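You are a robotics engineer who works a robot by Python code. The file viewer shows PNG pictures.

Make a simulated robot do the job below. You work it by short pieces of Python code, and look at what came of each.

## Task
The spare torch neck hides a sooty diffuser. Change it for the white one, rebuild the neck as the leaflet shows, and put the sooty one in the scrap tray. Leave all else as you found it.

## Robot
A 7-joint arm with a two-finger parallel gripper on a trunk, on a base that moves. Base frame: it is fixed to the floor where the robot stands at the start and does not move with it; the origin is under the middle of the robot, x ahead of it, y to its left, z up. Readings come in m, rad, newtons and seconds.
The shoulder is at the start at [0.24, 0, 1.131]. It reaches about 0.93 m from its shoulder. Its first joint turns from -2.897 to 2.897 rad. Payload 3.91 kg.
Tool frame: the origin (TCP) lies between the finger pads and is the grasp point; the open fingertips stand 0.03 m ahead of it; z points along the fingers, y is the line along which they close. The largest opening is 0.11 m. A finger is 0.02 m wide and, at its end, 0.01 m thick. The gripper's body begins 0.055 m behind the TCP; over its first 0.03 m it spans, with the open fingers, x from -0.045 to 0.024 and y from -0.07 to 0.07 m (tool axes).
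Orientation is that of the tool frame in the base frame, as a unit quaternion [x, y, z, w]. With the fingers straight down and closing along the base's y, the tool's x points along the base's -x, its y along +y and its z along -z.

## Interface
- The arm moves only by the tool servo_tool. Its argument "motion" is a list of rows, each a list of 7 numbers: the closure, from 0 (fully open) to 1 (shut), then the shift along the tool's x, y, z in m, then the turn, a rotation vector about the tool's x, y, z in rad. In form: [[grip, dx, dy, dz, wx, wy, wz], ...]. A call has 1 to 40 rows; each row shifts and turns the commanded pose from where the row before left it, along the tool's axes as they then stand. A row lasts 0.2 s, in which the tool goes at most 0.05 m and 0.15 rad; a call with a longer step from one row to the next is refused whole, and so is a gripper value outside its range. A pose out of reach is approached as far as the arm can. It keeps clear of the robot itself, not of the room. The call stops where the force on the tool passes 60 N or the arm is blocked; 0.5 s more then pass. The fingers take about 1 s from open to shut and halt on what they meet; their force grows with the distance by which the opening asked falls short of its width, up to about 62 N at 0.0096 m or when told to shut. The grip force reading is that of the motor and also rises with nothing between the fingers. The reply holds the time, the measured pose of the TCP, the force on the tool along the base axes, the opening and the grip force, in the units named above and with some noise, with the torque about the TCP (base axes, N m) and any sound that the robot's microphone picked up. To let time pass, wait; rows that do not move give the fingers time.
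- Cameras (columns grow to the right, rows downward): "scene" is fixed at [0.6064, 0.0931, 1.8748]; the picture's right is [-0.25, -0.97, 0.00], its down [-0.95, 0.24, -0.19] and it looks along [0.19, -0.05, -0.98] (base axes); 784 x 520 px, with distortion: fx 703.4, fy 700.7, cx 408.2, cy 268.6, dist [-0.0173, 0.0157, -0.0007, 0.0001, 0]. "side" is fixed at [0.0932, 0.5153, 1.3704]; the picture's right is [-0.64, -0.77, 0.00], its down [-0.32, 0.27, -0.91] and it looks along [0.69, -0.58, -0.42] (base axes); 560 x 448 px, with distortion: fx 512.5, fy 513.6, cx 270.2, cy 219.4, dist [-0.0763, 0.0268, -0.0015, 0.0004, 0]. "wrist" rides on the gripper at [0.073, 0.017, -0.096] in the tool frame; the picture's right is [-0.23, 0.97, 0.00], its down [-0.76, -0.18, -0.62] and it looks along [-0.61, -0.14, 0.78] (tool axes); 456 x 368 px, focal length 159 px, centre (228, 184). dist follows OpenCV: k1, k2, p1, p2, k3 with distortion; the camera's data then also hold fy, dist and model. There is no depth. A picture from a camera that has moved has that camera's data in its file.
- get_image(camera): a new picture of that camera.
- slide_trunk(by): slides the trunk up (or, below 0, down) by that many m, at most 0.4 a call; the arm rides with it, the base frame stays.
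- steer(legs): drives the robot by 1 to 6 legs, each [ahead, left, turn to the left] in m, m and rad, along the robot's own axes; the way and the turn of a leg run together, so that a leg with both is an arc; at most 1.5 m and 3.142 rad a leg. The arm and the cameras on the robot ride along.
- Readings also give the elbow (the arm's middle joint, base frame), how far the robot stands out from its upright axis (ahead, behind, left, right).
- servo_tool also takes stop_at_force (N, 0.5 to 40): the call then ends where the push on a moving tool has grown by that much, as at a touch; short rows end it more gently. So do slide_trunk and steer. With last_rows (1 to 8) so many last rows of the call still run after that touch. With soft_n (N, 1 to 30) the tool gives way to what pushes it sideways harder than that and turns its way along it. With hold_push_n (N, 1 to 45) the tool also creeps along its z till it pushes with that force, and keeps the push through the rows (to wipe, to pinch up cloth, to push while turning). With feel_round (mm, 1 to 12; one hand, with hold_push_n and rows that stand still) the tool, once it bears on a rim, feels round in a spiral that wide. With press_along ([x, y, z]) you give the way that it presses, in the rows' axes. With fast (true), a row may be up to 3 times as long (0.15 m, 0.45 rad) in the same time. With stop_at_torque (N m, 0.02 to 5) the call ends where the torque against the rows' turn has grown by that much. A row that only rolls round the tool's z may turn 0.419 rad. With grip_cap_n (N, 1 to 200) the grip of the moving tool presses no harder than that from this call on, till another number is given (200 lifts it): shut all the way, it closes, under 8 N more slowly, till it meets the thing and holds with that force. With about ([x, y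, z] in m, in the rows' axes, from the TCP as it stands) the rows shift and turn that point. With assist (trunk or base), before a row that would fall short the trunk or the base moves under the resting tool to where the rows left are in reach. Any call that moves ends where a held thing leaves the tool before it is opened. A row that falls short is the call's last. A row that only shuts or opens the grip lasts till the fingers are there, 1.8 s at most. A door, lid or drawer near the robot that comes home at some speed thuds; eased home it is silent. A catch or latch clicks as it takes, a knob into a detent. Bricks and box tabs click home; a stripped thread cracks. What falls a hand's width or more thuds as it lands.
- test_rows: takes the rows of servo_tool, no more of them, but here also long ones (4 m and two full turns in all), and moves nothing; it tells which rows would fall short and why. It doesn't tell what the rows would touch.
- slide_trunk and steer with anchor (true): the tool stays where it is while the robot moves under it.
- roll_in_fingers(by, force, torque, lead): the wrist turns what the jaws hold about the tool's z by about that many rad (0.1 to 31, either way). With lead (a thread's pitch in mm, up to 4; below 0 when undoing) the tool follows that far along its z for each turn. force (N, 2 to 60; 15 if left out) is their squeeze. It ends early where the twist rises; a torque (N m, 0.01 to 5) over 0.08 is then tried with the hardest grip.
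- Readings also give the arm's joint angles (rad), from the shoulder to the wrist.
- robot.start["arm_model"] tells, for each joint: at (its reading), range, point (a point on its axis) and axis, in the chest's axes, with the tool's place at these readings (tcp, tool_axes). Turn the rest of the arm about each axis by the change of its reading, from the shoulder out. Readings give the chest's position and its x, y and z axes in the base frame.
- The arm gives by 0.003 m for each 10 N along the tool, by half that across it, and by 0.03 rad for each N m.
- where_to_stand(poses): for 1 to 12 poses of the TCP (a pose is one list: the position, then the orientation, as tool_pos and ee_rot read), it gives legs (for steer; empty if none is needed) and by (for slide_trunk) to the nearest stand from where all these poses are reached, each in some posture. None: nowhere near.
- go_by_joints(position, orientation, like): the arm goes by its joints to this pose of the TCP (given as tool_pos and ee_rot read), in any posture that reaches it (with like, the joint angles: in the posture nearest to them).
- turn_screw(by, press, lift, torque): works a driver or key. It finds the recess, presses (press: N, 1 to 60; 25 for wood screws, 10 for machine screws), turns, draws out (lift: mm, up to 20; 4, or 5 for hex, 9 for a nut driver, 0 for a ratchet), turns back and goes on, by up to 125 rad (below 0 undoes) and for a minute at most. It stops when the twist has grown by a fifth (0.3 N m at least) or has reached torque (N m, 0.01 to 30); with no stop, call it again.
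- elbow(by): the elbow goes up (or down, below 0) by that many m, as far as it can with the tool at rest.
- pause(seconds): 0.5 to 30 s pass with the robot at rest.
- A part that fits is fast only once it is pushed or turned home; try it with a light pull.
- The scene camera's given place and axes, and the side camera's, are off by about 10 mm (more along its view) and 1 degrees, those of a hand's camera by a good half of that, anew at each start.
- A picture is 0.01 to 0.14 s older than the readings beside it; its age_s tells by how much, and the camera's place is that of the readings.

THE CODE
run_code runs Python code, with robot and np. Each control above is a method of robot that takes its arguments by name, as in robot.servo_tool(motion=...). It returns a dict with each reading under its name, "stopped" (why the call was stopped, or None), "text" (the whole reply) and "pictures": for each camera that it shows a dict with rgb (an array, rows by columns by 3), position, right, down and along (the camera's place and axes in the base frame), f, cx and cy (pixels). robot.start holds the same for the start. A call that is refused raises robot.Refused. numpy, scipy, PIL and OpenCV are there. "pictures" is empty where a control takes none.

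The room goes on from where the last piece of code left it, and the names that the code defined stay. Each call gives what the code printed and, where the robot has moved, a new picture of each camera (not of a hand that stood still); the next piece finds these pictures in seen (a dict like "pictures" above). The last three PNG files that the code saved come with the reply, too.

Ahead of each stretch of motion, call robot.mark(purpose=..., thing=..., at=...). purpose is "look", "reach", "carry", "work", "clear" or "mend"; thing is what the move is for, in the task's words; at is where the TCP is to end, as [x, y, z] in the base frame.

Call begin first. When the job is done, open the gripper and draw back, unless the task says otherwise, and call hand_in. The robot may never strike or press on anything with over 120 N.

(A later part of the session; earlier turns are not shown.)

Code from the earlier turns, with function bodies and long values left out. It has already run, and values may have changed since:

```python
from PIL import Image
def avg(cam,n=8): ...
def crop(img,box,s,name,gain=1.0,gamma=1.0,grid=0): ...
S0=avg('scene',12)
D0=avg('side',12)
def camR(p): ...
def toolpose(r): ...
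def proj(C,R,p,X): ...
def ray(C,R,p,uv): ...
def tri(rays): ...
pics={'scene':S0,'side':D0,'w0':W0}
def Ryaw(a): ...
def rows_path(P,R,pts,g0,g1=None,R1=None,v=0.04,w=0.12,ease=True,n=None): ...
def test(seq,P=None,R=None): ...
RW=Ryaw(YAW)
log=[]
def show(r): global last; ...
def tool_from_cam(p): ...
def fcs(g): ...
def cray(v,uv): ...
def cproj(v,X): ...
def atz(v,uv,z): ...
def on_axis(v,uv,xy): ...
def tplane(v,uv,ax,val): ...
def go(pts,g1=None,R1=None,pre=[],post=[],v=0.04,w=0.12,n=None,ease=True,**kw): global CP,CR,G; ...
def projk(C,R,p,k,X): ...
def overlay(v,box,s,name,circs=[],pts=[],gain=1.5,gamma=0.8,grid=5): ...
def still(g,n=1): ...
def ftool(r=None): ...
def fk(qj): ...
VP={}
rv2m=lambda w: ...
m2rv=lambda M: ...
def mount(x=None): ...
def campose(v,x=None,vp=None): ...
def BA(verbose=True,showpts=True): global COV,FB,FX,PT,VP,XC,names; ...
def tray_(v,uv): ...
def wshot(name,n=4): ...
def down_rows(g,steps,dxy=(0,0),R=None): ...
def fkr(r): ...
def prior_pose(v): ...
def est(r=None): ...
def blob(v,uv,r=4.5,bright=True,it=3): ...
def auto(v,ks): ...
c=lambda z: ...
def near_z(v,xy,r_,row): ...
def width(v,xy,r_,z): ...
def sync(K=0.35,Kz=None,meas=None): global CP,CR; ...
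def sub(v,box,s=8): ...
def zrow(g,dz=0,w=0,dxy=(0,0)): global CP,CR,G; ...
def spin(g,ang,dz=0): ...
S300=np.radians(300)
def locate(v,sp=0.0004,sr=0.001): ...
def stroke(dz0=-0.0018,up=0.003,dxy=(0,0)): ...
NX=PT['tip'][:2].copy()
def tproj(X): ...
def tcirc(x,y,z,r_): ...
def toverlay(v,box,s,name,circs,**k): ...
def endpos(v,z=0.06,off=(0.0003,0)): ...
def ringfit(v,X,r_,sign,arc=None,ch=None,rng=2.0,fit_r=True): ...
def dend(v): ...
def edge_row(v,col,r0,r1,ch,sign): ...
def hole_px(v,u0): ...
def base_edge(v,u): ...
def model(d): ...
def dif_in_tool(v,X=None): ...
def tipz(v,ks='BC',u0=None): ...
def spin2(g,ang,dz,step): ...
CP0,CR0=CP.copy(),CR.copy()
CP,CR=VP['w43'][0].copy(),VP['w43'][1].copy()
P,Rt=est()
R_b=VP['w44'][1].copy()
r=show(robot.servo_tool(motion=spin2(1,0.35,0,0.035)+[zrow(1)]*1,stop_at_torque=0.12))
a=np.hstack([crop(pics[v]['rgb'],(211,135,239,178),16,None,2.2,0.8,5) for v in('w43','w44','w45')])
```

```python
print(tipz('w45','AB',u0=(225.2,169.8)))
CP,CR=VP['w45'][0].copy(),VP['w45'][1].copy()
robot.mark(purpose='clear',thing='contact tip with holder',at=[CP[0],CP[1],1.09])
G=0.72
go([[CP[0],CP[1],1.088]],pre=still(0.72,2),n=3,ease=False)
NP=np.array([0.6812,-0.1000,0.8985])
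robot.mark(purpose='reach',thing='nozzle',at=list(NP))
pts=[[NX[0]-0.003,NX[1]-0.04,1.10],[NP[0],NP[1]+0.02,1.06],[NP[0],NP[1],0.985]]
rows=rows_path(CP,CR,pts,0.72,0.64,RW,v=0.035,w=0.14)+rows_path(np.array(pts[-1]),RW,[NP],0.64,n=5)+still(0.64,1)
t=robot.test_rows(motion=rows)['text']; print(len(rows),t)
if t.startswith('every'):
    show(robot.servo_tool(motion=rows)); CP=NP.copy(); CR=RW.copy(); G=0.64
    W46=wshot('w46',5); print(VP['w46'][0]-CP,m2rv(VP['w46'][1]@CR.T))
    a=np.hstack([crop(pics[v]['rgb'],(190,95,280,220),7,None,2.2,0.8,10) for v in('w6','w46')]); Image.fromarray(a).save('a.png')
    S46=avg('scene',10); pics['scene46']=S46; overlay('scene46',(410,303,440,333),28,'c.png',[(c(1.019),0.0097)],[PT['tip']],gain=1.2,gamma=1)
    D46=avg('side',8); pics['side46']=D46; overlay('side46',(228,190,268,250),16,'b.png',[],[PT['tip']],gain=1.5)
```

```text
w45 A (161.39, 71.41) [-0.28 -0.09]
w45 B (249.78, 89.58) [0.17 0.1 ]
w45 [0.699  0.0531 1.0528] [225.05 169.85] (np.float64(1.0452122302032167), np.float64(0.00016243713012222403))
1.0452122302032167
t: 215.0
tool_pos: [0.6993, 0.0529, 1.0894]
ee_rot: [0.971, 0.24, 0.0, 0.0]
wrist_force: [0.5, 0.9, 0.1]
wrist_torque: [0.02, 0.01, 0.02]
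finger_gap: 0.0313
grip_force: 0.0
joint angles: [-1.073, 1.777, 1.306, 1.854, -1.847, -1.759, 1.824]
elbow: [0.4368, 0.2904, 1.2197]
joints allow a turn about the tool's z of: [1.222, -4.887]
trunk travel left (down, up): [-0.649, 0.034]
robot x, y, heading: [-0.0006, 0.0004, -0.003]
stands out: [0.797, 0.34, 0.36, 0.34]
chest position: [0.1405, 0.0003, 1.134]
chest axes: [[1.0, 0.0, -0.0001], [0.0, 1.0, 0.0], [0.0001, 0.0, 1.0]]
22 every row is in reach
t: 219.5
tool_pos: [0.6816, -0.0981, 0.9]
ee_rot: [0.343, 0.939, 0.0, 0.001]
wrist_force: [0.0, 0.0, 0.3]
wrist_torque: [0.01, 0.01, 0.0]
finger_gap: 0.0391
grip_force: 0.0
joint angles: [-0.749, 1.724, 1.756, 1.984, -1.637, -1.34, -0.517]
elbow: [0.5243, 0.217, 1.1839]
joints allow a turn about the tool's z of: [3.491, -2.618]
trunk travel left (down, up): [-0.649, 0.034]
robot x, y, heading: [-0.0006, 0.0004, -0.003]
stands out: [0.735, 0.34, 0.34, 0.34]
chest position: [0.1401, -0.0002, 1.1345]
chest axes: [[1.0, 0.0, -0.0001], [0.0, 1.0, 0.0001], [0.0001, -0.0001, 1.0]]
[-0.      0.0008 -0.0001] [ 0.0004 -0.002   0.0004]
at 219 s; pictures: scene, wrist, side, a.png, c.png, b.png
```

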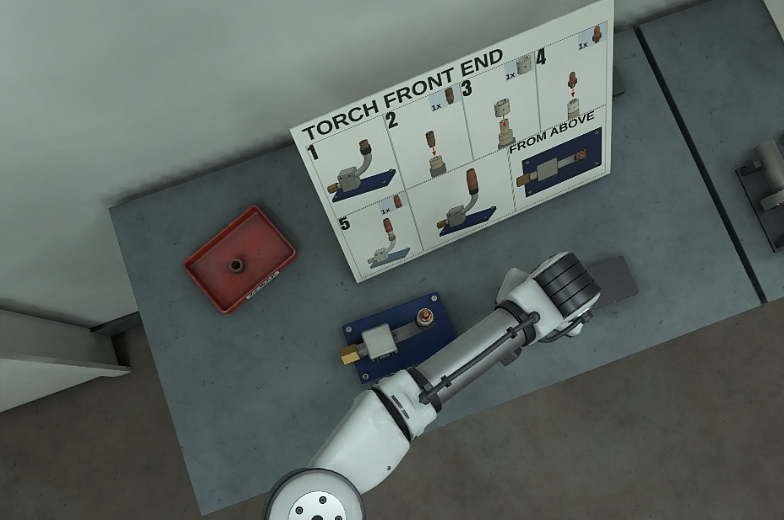

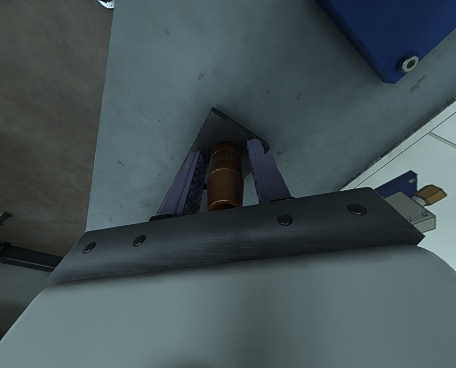

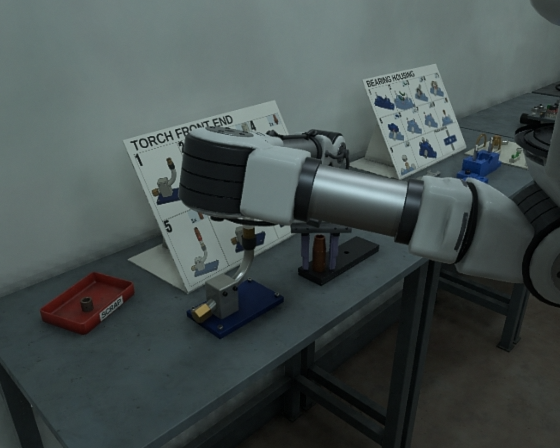

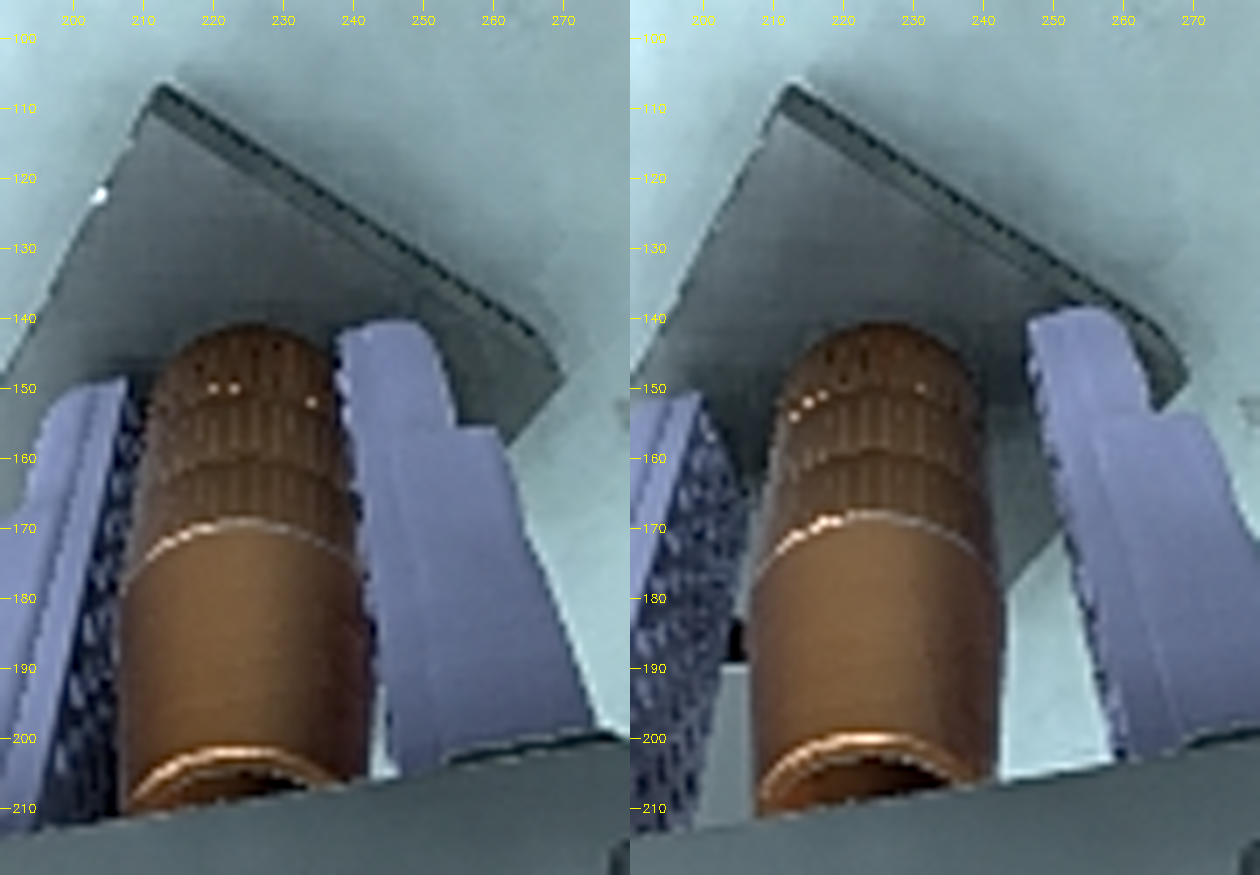

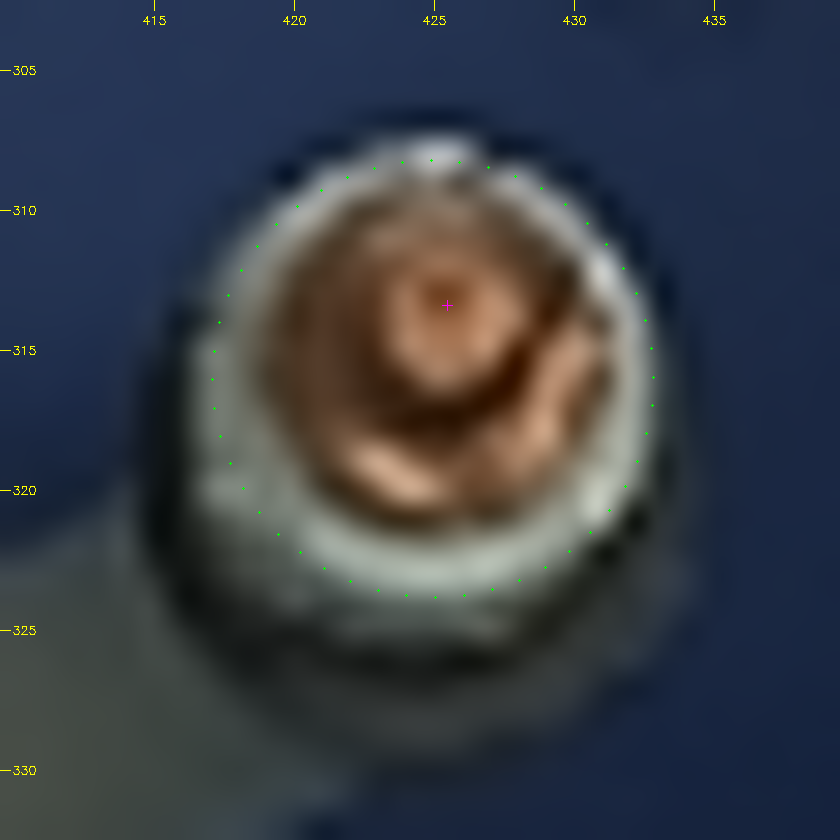

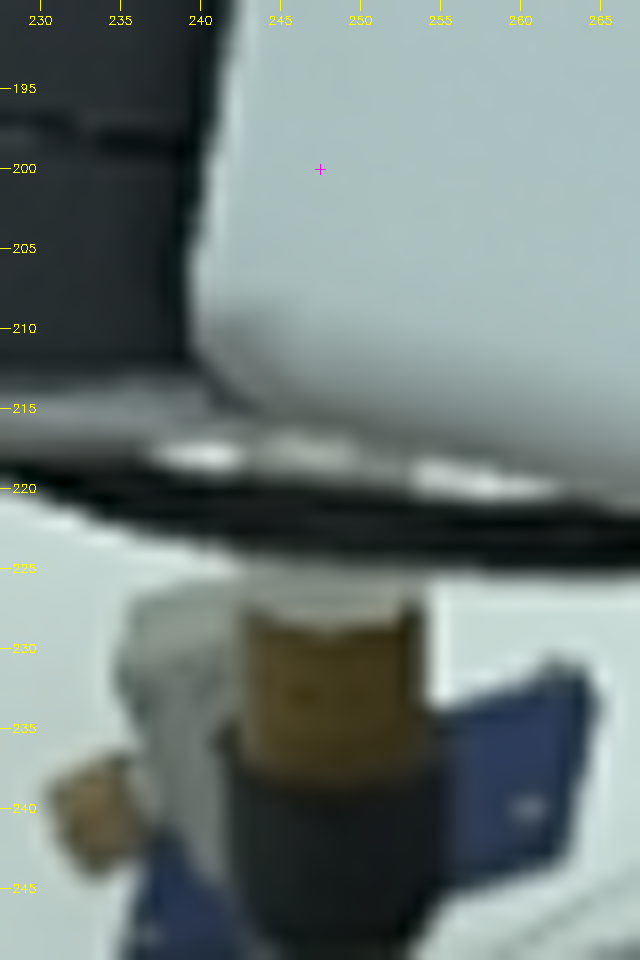

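```python
sync(meas=VP['w46'])
r=show(robot.servo_tool(motion=[zrow(1)]*3,grip_cap_n=50))
W47=wshot('w47',4)
if 0.023<r['finger_gap']<0.026:
    robot.mark(purpose='carry',thing='nozzle',at=[*NX,1.0145])
    pts=[[CP[0],CP[1],1.0],[0.688,-0.04,1.095],[NX[0],NX[1]-0.015,1.112],[NX[0],NX[1],1.103]]
    rows=rows_path(CP,CR,pts,1,1,RW,v=0.035)+rows_path(np.array(pts[-1]),RW,[[*NX,1.088]],1,n=2,ease=False)
    show(robot.servo_tool(motion=rows+still(1,1))); CP=np.array([*NX,1.088]); CR=RW.copy()
    W48=wshot('w48',4); auto('w48','ACD'); locate('w48'); sync(meas=VP['w48'])
    a=np.hstack([crop(pics[v]['rgb'],(195,105,255,220),7,None,2.0,0.8,10) for v in('w3','w47','w48')]); Image.fromarray(a).save('a.png')
```

```text
est [ 0.6812 -0.0992  0.8984] minus cmd (mm) [-0.   0.8 -0.1] rot [ 0.0004 -0.002   0.0004]
t: 221.2
tool_pos: [0.6816, -0.0978, 0.9003]
ee_rot: [0.343, 0.939, 0.0, 0.001]
wrist_force: [-0.3, 0.6, 0.5]
mean force: [-0.35, 0.04, -0.01]
wrist_torque: [0.01, -0.02, -0.01]
finger_gap: 0.025
grip_force: 49.2
joint angles: [-0.749, 1.723, 1.756, 1.984, -1.637, -1.34, -0.515]
elbow: [0.5221, 0.2178, 1.1859]
joints allow a turn about the tool's z of: [3.491, -2.618]
trunk travel left (down, up): [-0.649, 0.034]
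robot x, y, heading: [-0.0006, 0.0004, -0.003]
stands out: [0.735, 0.34, 0.34, 0.34]
chest position: [0.14, -0.0002, 1.1345]
chest axes: [[1.0, 0.0, 0.0], [0.0, 1.0, 0.0], [0.0, 0.0, 1.0]]
t: 224.2
tool_pos: [0.6983, 0.0518, 1.0891]
ee_rot: [0.343, 0.939, 0.0, 0.0]
wrist_force: [-0.4, -0.3, -1.4]
wrist_torque: [0.0, 0.03, 0.01]
finger_gap: 0.025
grip_force: 48.6
joint angles: [-1.091, 1.862, 1.37, 1.857, -1.908, -1.674, -0.113]
elbow: [0.4295, 0.2902, 1.2453]
joints allow a turn about the tool's z of: [3.142, -2.967]
trunk travel left (down, up): [-0.649, 0.034]
robot x, y, heading: [-0.0006, 0.0004, -0.003]
stands out: [0.753, 0.34, 0.361, 0.34]
chest position: [0.1399, 0.0005, 1.1343]
chest axes: [[1.0, 0.0, 0.0], [0.0, 1.0, 0.0], [0.0, 0.0, 1.0]]
w48 A (280.13, 59.17) [-0.21 -0.05]
w48 C (201.39, 109.45) [-0.31 -0.14]
w48 D (242.92, 25.05) [-0.   -0.02]
est [0.6984 0.0517 1.0876] minus cmd (mm) [-0.3 -1.3 -0.4] rot [ 0.0004  0.0001 -0.0021]
at 224 s; pictures: scene, wrist, side, a.png
```

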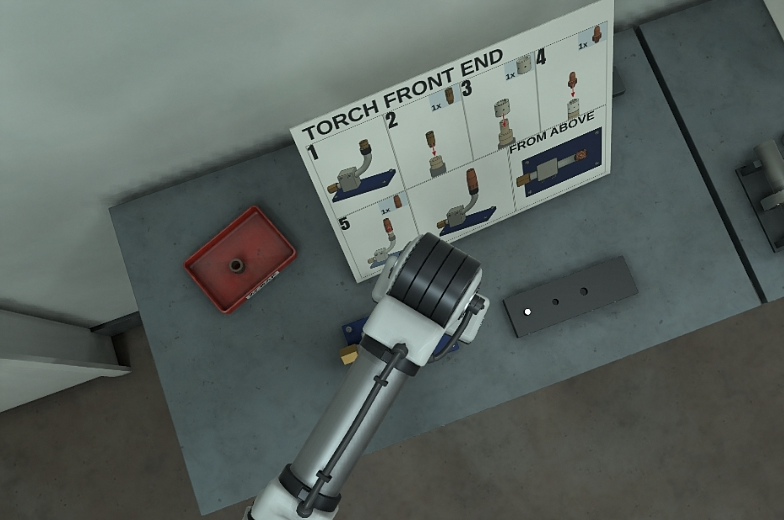

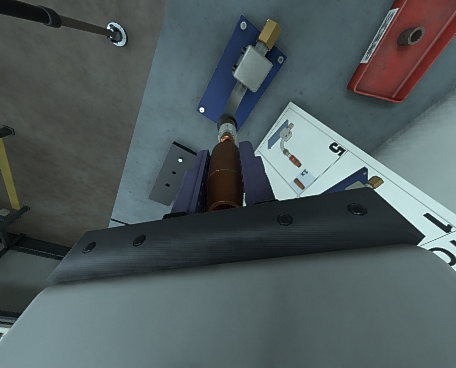

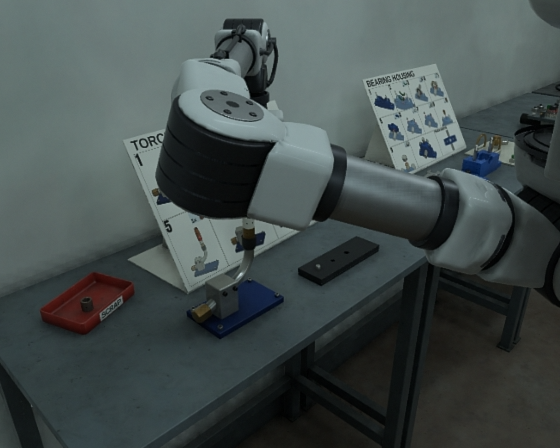

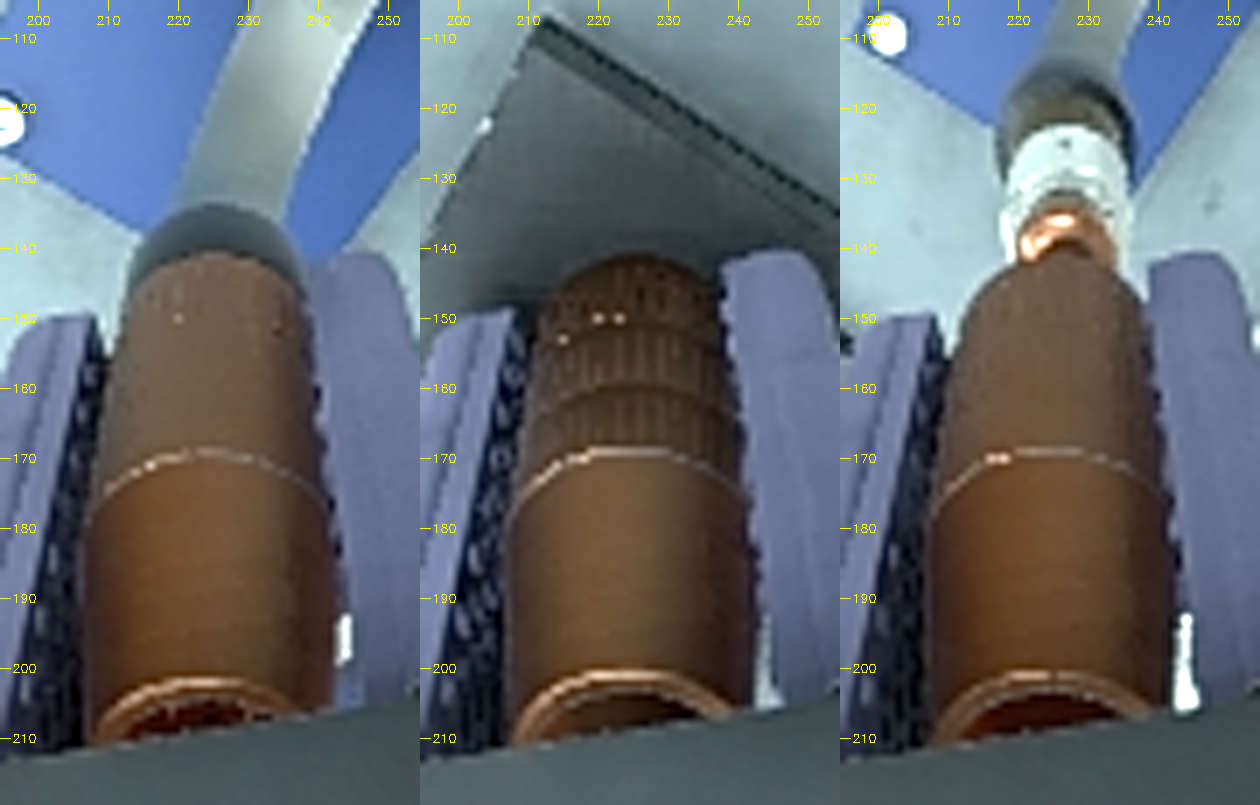

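```python
NOFF=np.array([-0.0005,0,0.0345])
def nend(v): P,Rt=VP[v]; return P+Rt@NOFF
e=nend('w48')[:2]-NX; print(e)
mv=-e*0.85
show(robot.servo_tool(motion=[zrow(1,-0.006,0,mv),zrow(1,-0.011),zrow(1,-0.009),zrow(1,-0.005),zrow(1)],stop_at_force=3))
W49=wshot('w49',4); auto('w49','ACD'); locate('w49'); sync(K=0.15,meas=VP['w49']); print((nend('w49')-c(1.019))*1e3)
toverlay('w49',(200,115,252,175),18,'a.png',[(NOFF,0.0122)],wc=[(c(1.019),0.0097),(c(0.999),0.0097),(c(0.98),0.01)],gain=1.3)
```

```text
[ 0.0001 -0.0016]
t: 225.9
tool_pos: [0.7, 0.0546, 1.0569]
ee_rot: [0.343, 0.939, 0.0, 0.001]
wrist_force: [0.9, 1.2, -2.3]
wrist_torque: [-0.02, -0.03, -0.01]
finger_gap: 0.025
grip_force: 48.8
joint angles: [-1.098, 1.829, 1.422, 1.887, -1.862, -1.627, -0.119]
elbow: [0.4295, 0.2935, 1.2333]
joints allow a turn about the tool's z of: [3.142, -2.967]
trunk travel left (down, up): [-0.649, 0.034]
robot x, y, heading: [-0.0006, 0.0004, -0.003]
stands out: [0.754, 0.34, 0.365, 0.34]
chest position: [0.14, 0.0005, 1.1342]
chest axes: [[1.0, 0.0, -0.0002], [0.0, 1.0, 0.0], [0.0002, 0.0, 1.0]]
w49 A (284.2, 59.91) [-0.08 -0.13]
w49 C (197.89, 114.52) [-0.1  -0.05]
w49 D (243.08, 21.83) [ 0.11 -0.01]
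est [0.6997 0.0538 1.0565] minus cmd (mm) [ 1.1 -0.1 -0.4] rot [-0.0006 -0.001   0.0001]
[1.3754 0.4756 2.9591]
at 226 s; pictures: scene, wrist, side, a.png
```

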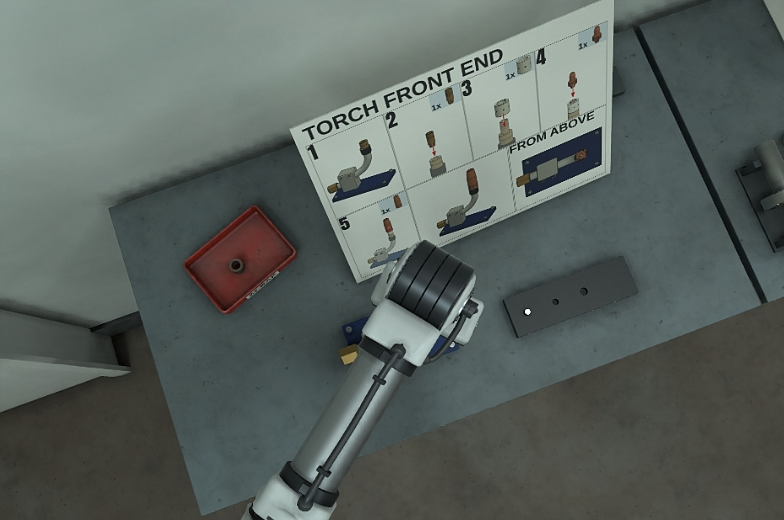

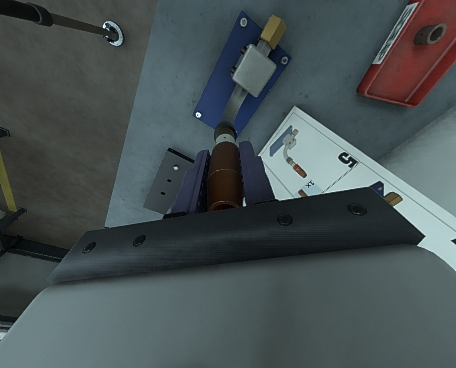

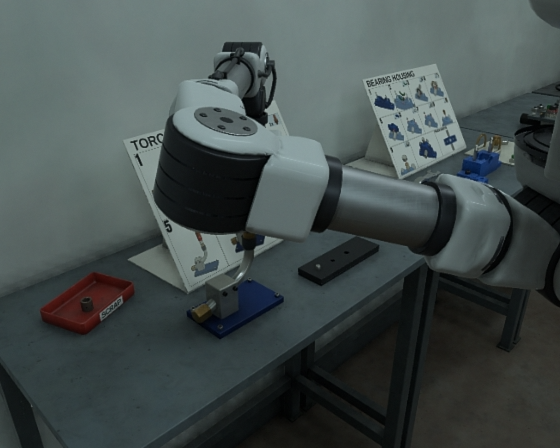

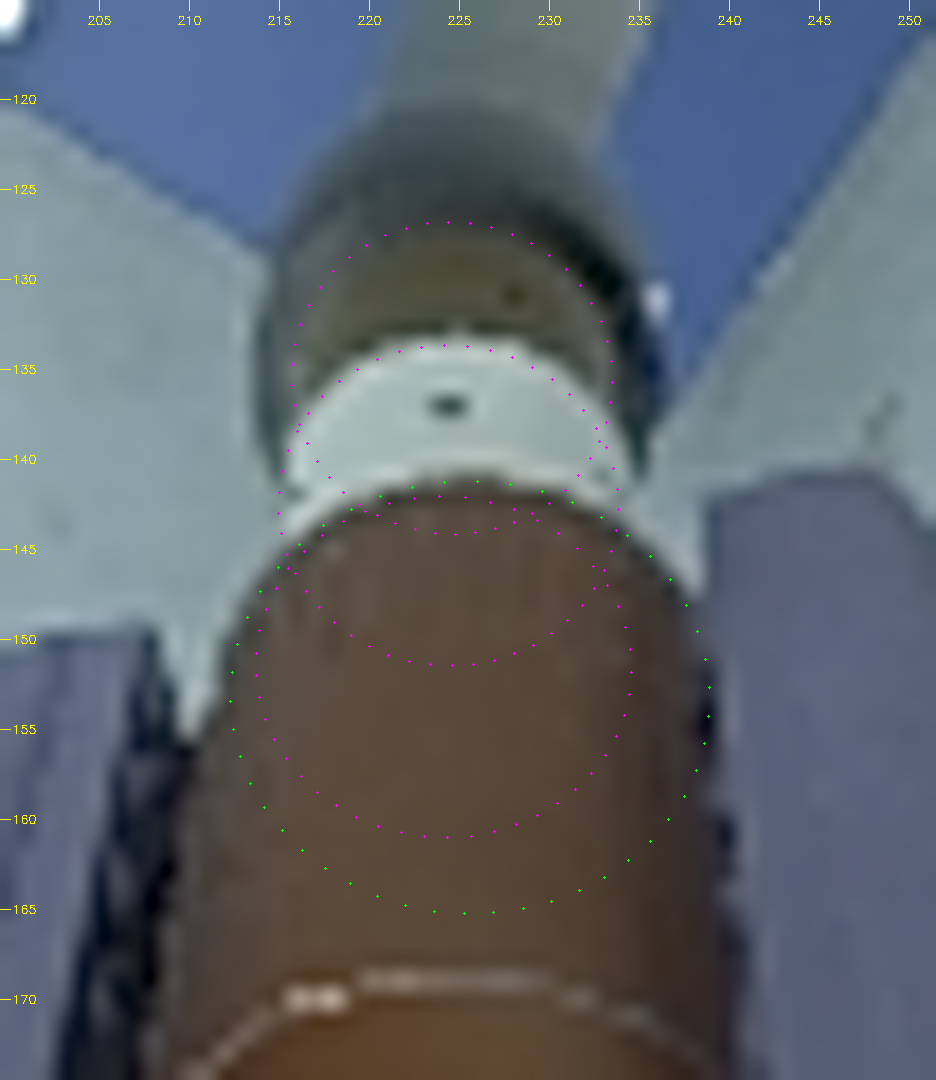

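```python
mv=(-0.0009,-0.0003)
r=show(robot.servo_tool(motion=down_rows(1,[0.0008,0.001]+[0.0015]*4+[0.003]*5+[0.0015]*4+[0.002]*8,mv),stop_at_force=5)); CP[:2]+=mv
W50=wshot('w50',4); auto('w50','ACD'); locate('w50'); sync(K=0.15,Kz=1,meas=VP['w50']); print((nend('w50')-c(0.98))*1e3)
a=np.hstack([crop(pics[v]['rgb'],(195,115,255,220),8,None,2.0,0.8,10) for v in('w3','w50')]); Image.fromarray(a).save('a.png')
```

```text
t: 231.1
tool_pos: [0.6996, 0.053, 1.0154]
ee_rot: [0.343, 0.939, -0.001, 0.002]
wrist_force: [3.4, -2.4, -2.7]
wrist_torque: [-0.04, -0.04, -0.02]
finger_gap: 0.025
grip_force: 48.8
joint angles: [-1.101, 1.784, 1.487, 1.925, -1.796, -1.571, -0.134]
elbow: [0.4292, 0.2967, 1.2108]
joints allow a turn about the tool's z of: [3.142, -2.967]
trunk travel left (down, up): [-0.648, 0.035]
robot x, y, heading: [-0.0006, 0.0004, -0.003]
stands out: [0.753, 0.34, 0.37, 0.34]
chest position: [0.1409, 0.0005, 1.133]
chest axes: [[1.0, 0.0, -0.0005], [0.0, 1.0, 0.0001], [0.0005, -0.0001, 1.0]]
heard: snap
stopped in row 23: the force on the tool changed by as much as was asked; the commanded pose now lies on the row's line, as far along as the tool got
w50 A (295.12, 59.92) [ 0.92 -0.23]
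w50 C (194.54, 122.23) [0.03 0.17]
w50 D (247.09, 14.52) [ 0.61 -0.26]
est [0.6986 0.0531 1.0151] minus cmd (mm) [  0.8  -0.6 -41.7] rot [-0.0013 -0.0034 -0.0007]
[ 0.3729 -0.3252  0.6399]
at 231 s; pictures: scene, wrist, side, a.png
```

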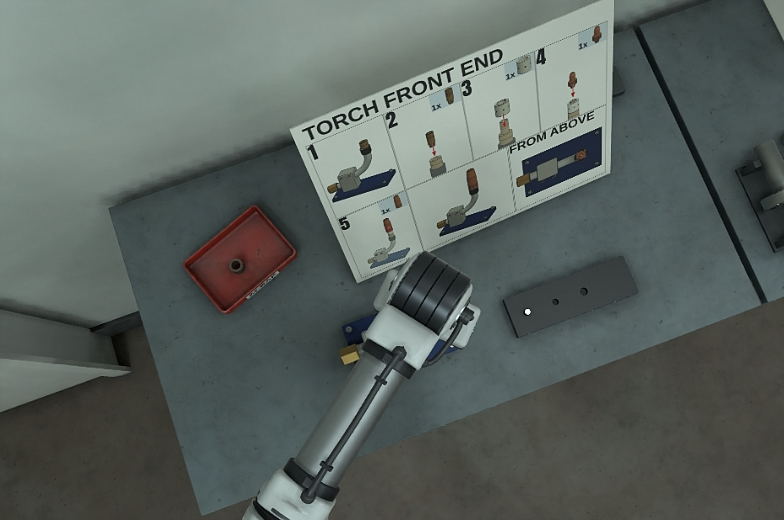

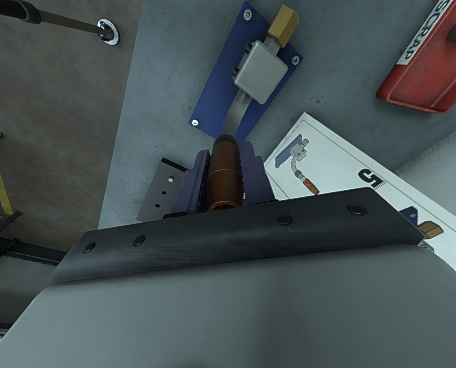

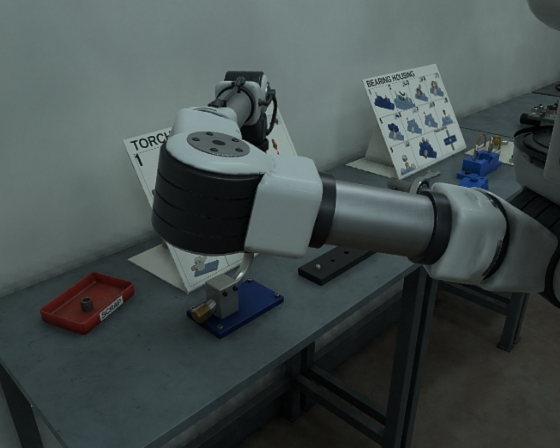

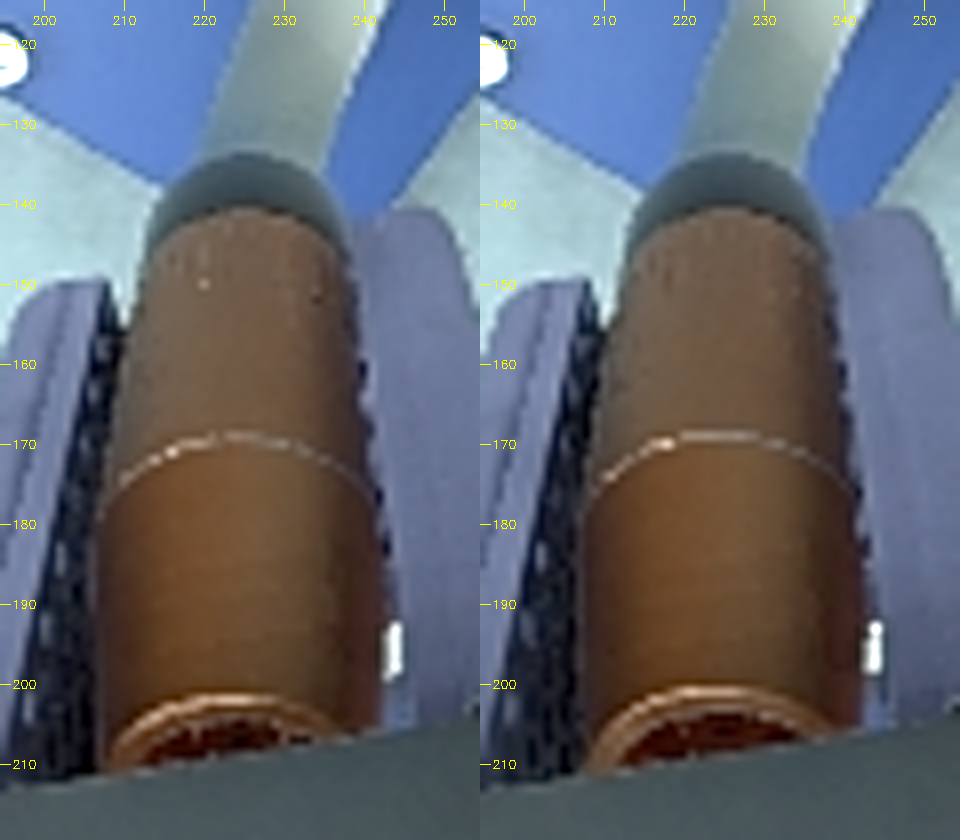

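```python
robot.mark(purpose='work',thing='nozzle',at=[*NX,1.0145])
r=show(robot.servo_tool(motion=down_rows(1,[0.0015]*4,(0.0004,-0.0003))+still(1,3)))
W51=wshot('w51',4); auto('w51','ACD'); print(locate('w51')[0])
a=np.hstack([crop(pics[v]['rgb'],(195,115,255,220),8,None,2.0,0.8,10) for v in('w50','w51')]); Image.fromarray(a).save('a.png')
```

```text
t: 232.5
tool_pos: [0.6996, 0.053, 1.0154]
ee_rot: [0.343, 0.939, -0.001, 0.002]
wrist_force: [1.2, -0.1, 11.3]
mean force: [0.8, 1.05, 11.18]
wrist_torque: [-0.03, 0.03, -0.04]
finger_gap: 0.025
grip_force: 49.5
joint angles: [-1.098, 1.78, 1.489, 1.922, -1.794, -1.573, -0.134]
elbow: [0.43, 0.3001, 1.2111]
joints allow a turn about the tool's z of: [3.142, -2.967]
trunk travel left (down, up): [-0.648, 0.035]
robot x, y, heading: [-0.0006, 0.0004, -0.003]
stands out: [0.753, 0.34, 0.369, 0.34]
chest position: [0.1395, 0.0007, 1.1331]
chest axes: [[1.0, 0.0, 0.0008], [0.0, 1.0, 0.0], [-0.0008, 0.0, 1.0]]
w51 A (295.11, 59.99) [ 0.6  -0.01]
w51 C (194.54, 122.24) [0.12 0.13]
w51 D (247.03, 14.51) [0.42 0.11]
[0.6989 0.0531 1.0145]
at 233 s; pictures: scene, wrist, side, a.png
```

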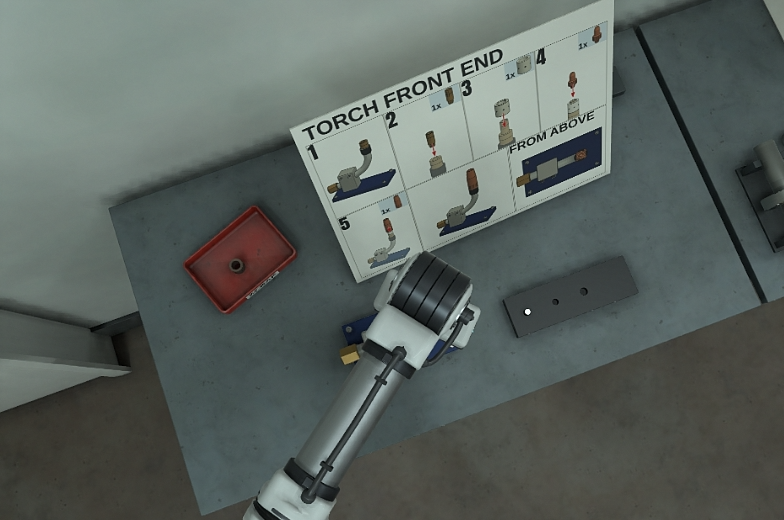

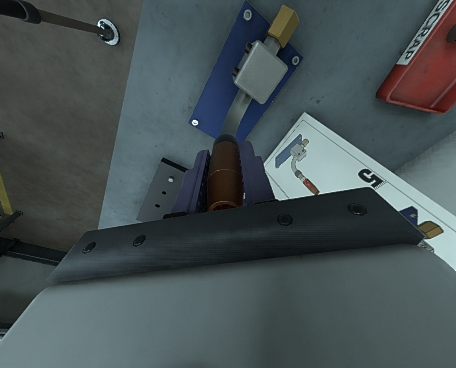

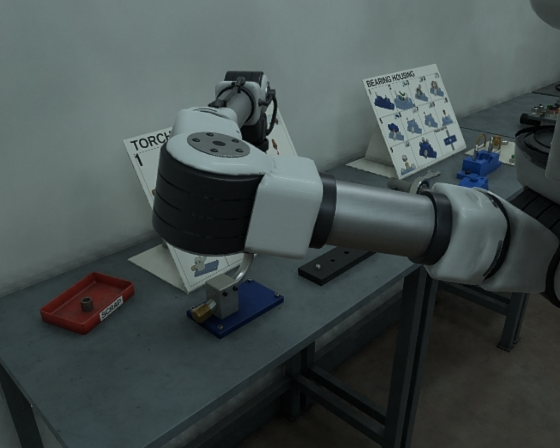

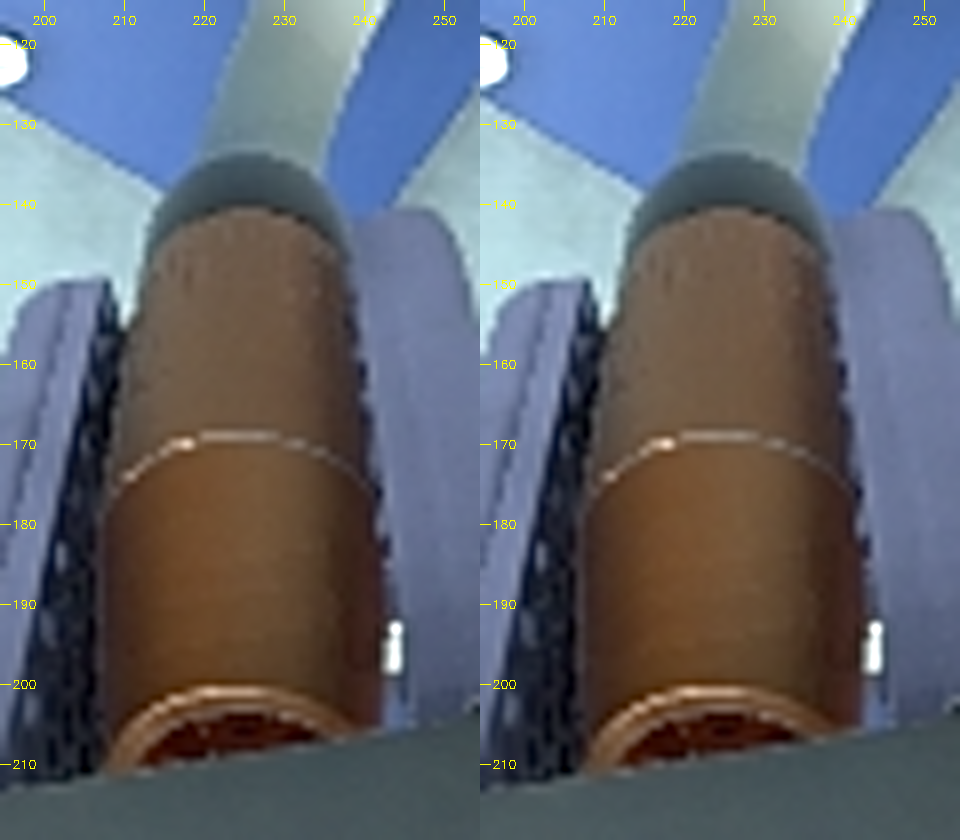

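```python
CP=np.array([0.6988,0.053,1.0095])
END=[0.53,-0.14,1.21]
robot.mark(purpose='clear',thing='nozzle',at=END)
rows=[zrow(1,0.004),zrow(0.55),zrow(0.55)]
rows+=rows_path(CP,CR,[[CP[0],CP[1],1.12],END],0.55,0.0,RW,v=0.04)+still(0,1)
t=robot.test_rows(motion=rows)['text']; print(len(rows),t)
if t.startswith('every'):
    show(robot.servo_tool(motion=rows))
    SE=avg('scene',8); DE=avg('side',8)
    a=np.hstack([crop(p['rgb'],(215,185,285,300),8,None,1.7,0.8,10) for p in(D0,DE)]); Image.fromarray(a).save('a.png')
    a=np.hstack([crop(p['rgb'],(330,280,470,395),5,None,1.5,0.8,10) for p in(S0,SE)]); Image.fromarray(a).save('b.png')
    d=np.abs(SE['rgb']-S0['rgb']).mean(2); Image.fromarray(np.clip(d*5,0,255).astype(np.uint8)).save('c.png')
```

```text
16 every row is in reach
t: 236.4
tool_pos: [0.5293, -0.14, 1.2097]
ee_rot: [0.341, 0.94, 0.001, 0.001]
wrist_force: [-0.1, -0.4, -0.1]
wrist_torque: [-0.04, 0.0, 0.0]
finger_gap: 0.1076
grip_force: 0.1
joint angles: [-0.794, 2.033, 0.976, 2.072, -2.274, -1.799, -0.81]
elbow: [0.4784, 0.2015, 1.3116]
joints allow a turn about the tool's z of: [3.84, -2.269]
trunk travel left (down, up): [-0.648, 0.035]
robot x, y, heading: [-0.0006, 0.0004, -0.003]
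stands out: [0.584, 0.34, 0.34, 0.34]
chest position: [0.1401, 0.0005, 1.1317]
chest axes: [[1.0, 0.0, -0.0001], [0.0, 1.0, -0.0001], [0.0001, 0.0001, 1.0]]
at 236 s; pictures: scene, wrist, side, a.png, b.png, c.png
```

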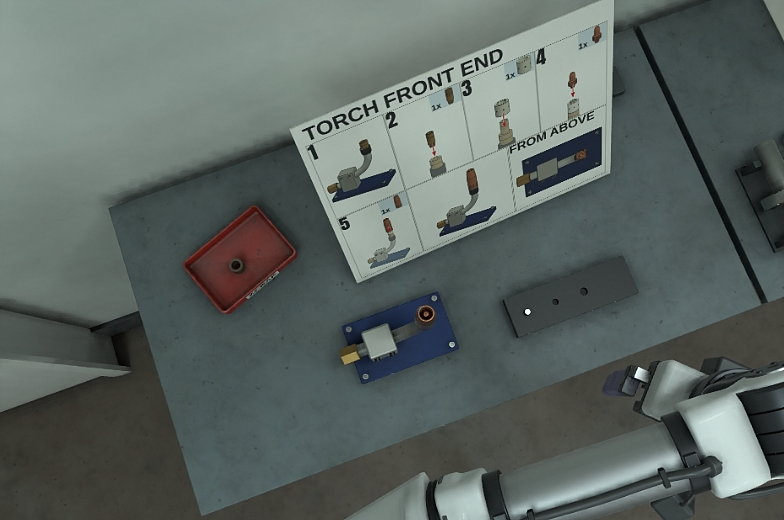

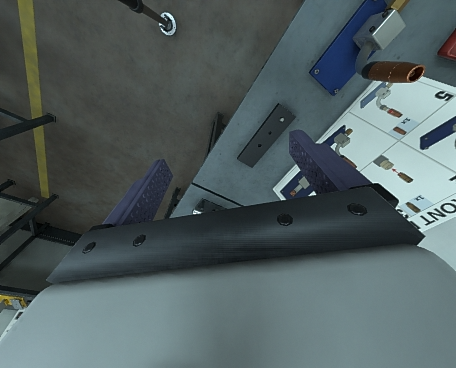

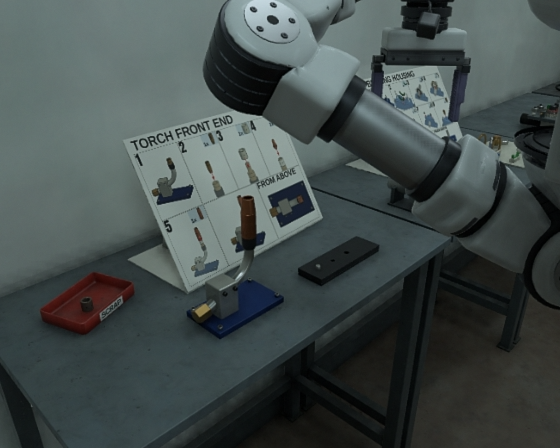

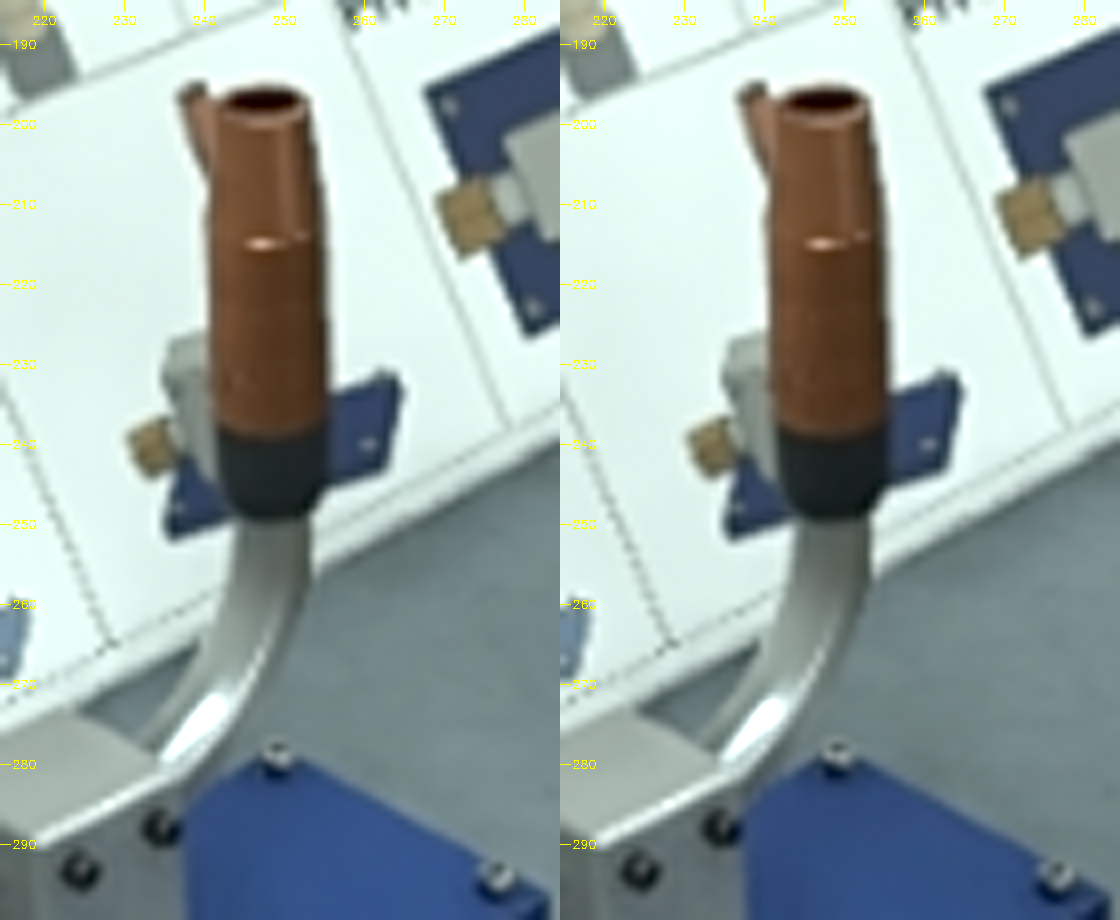

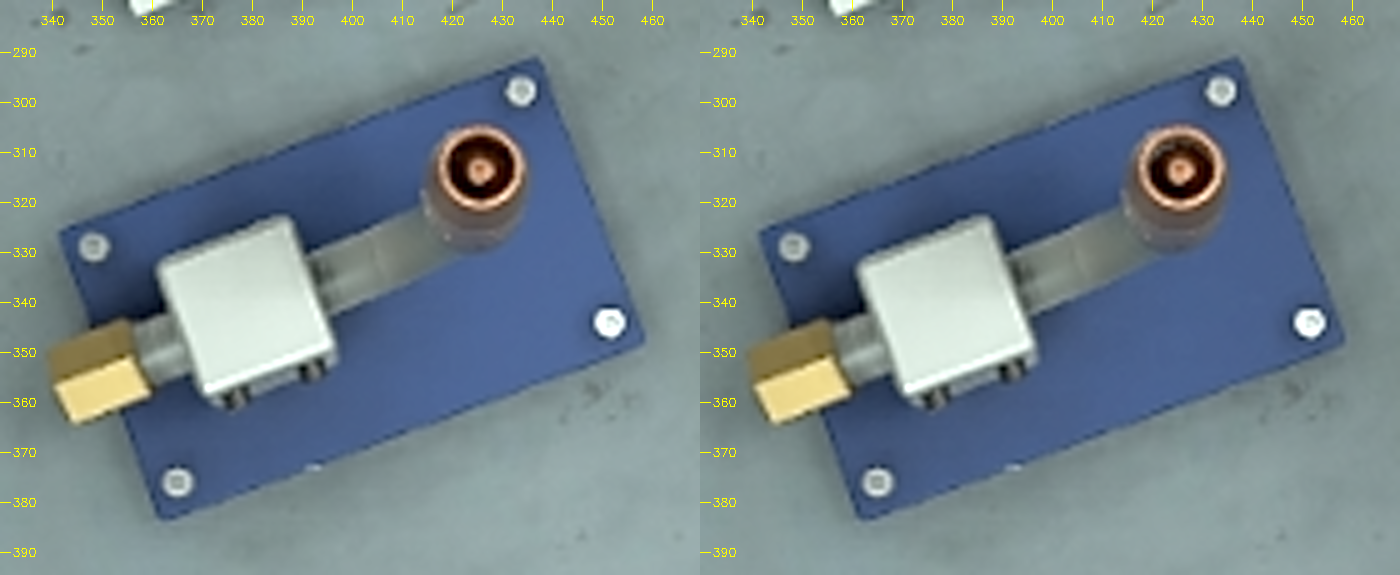

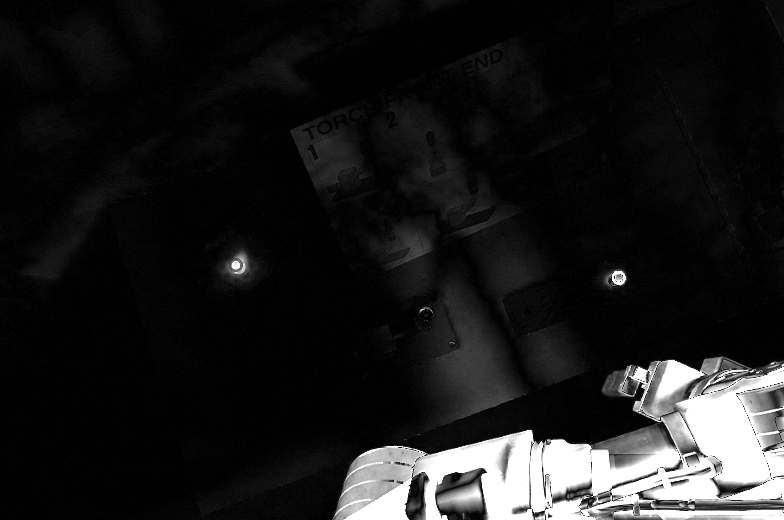

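Request:
hand_in()

```text
Handed in.
```

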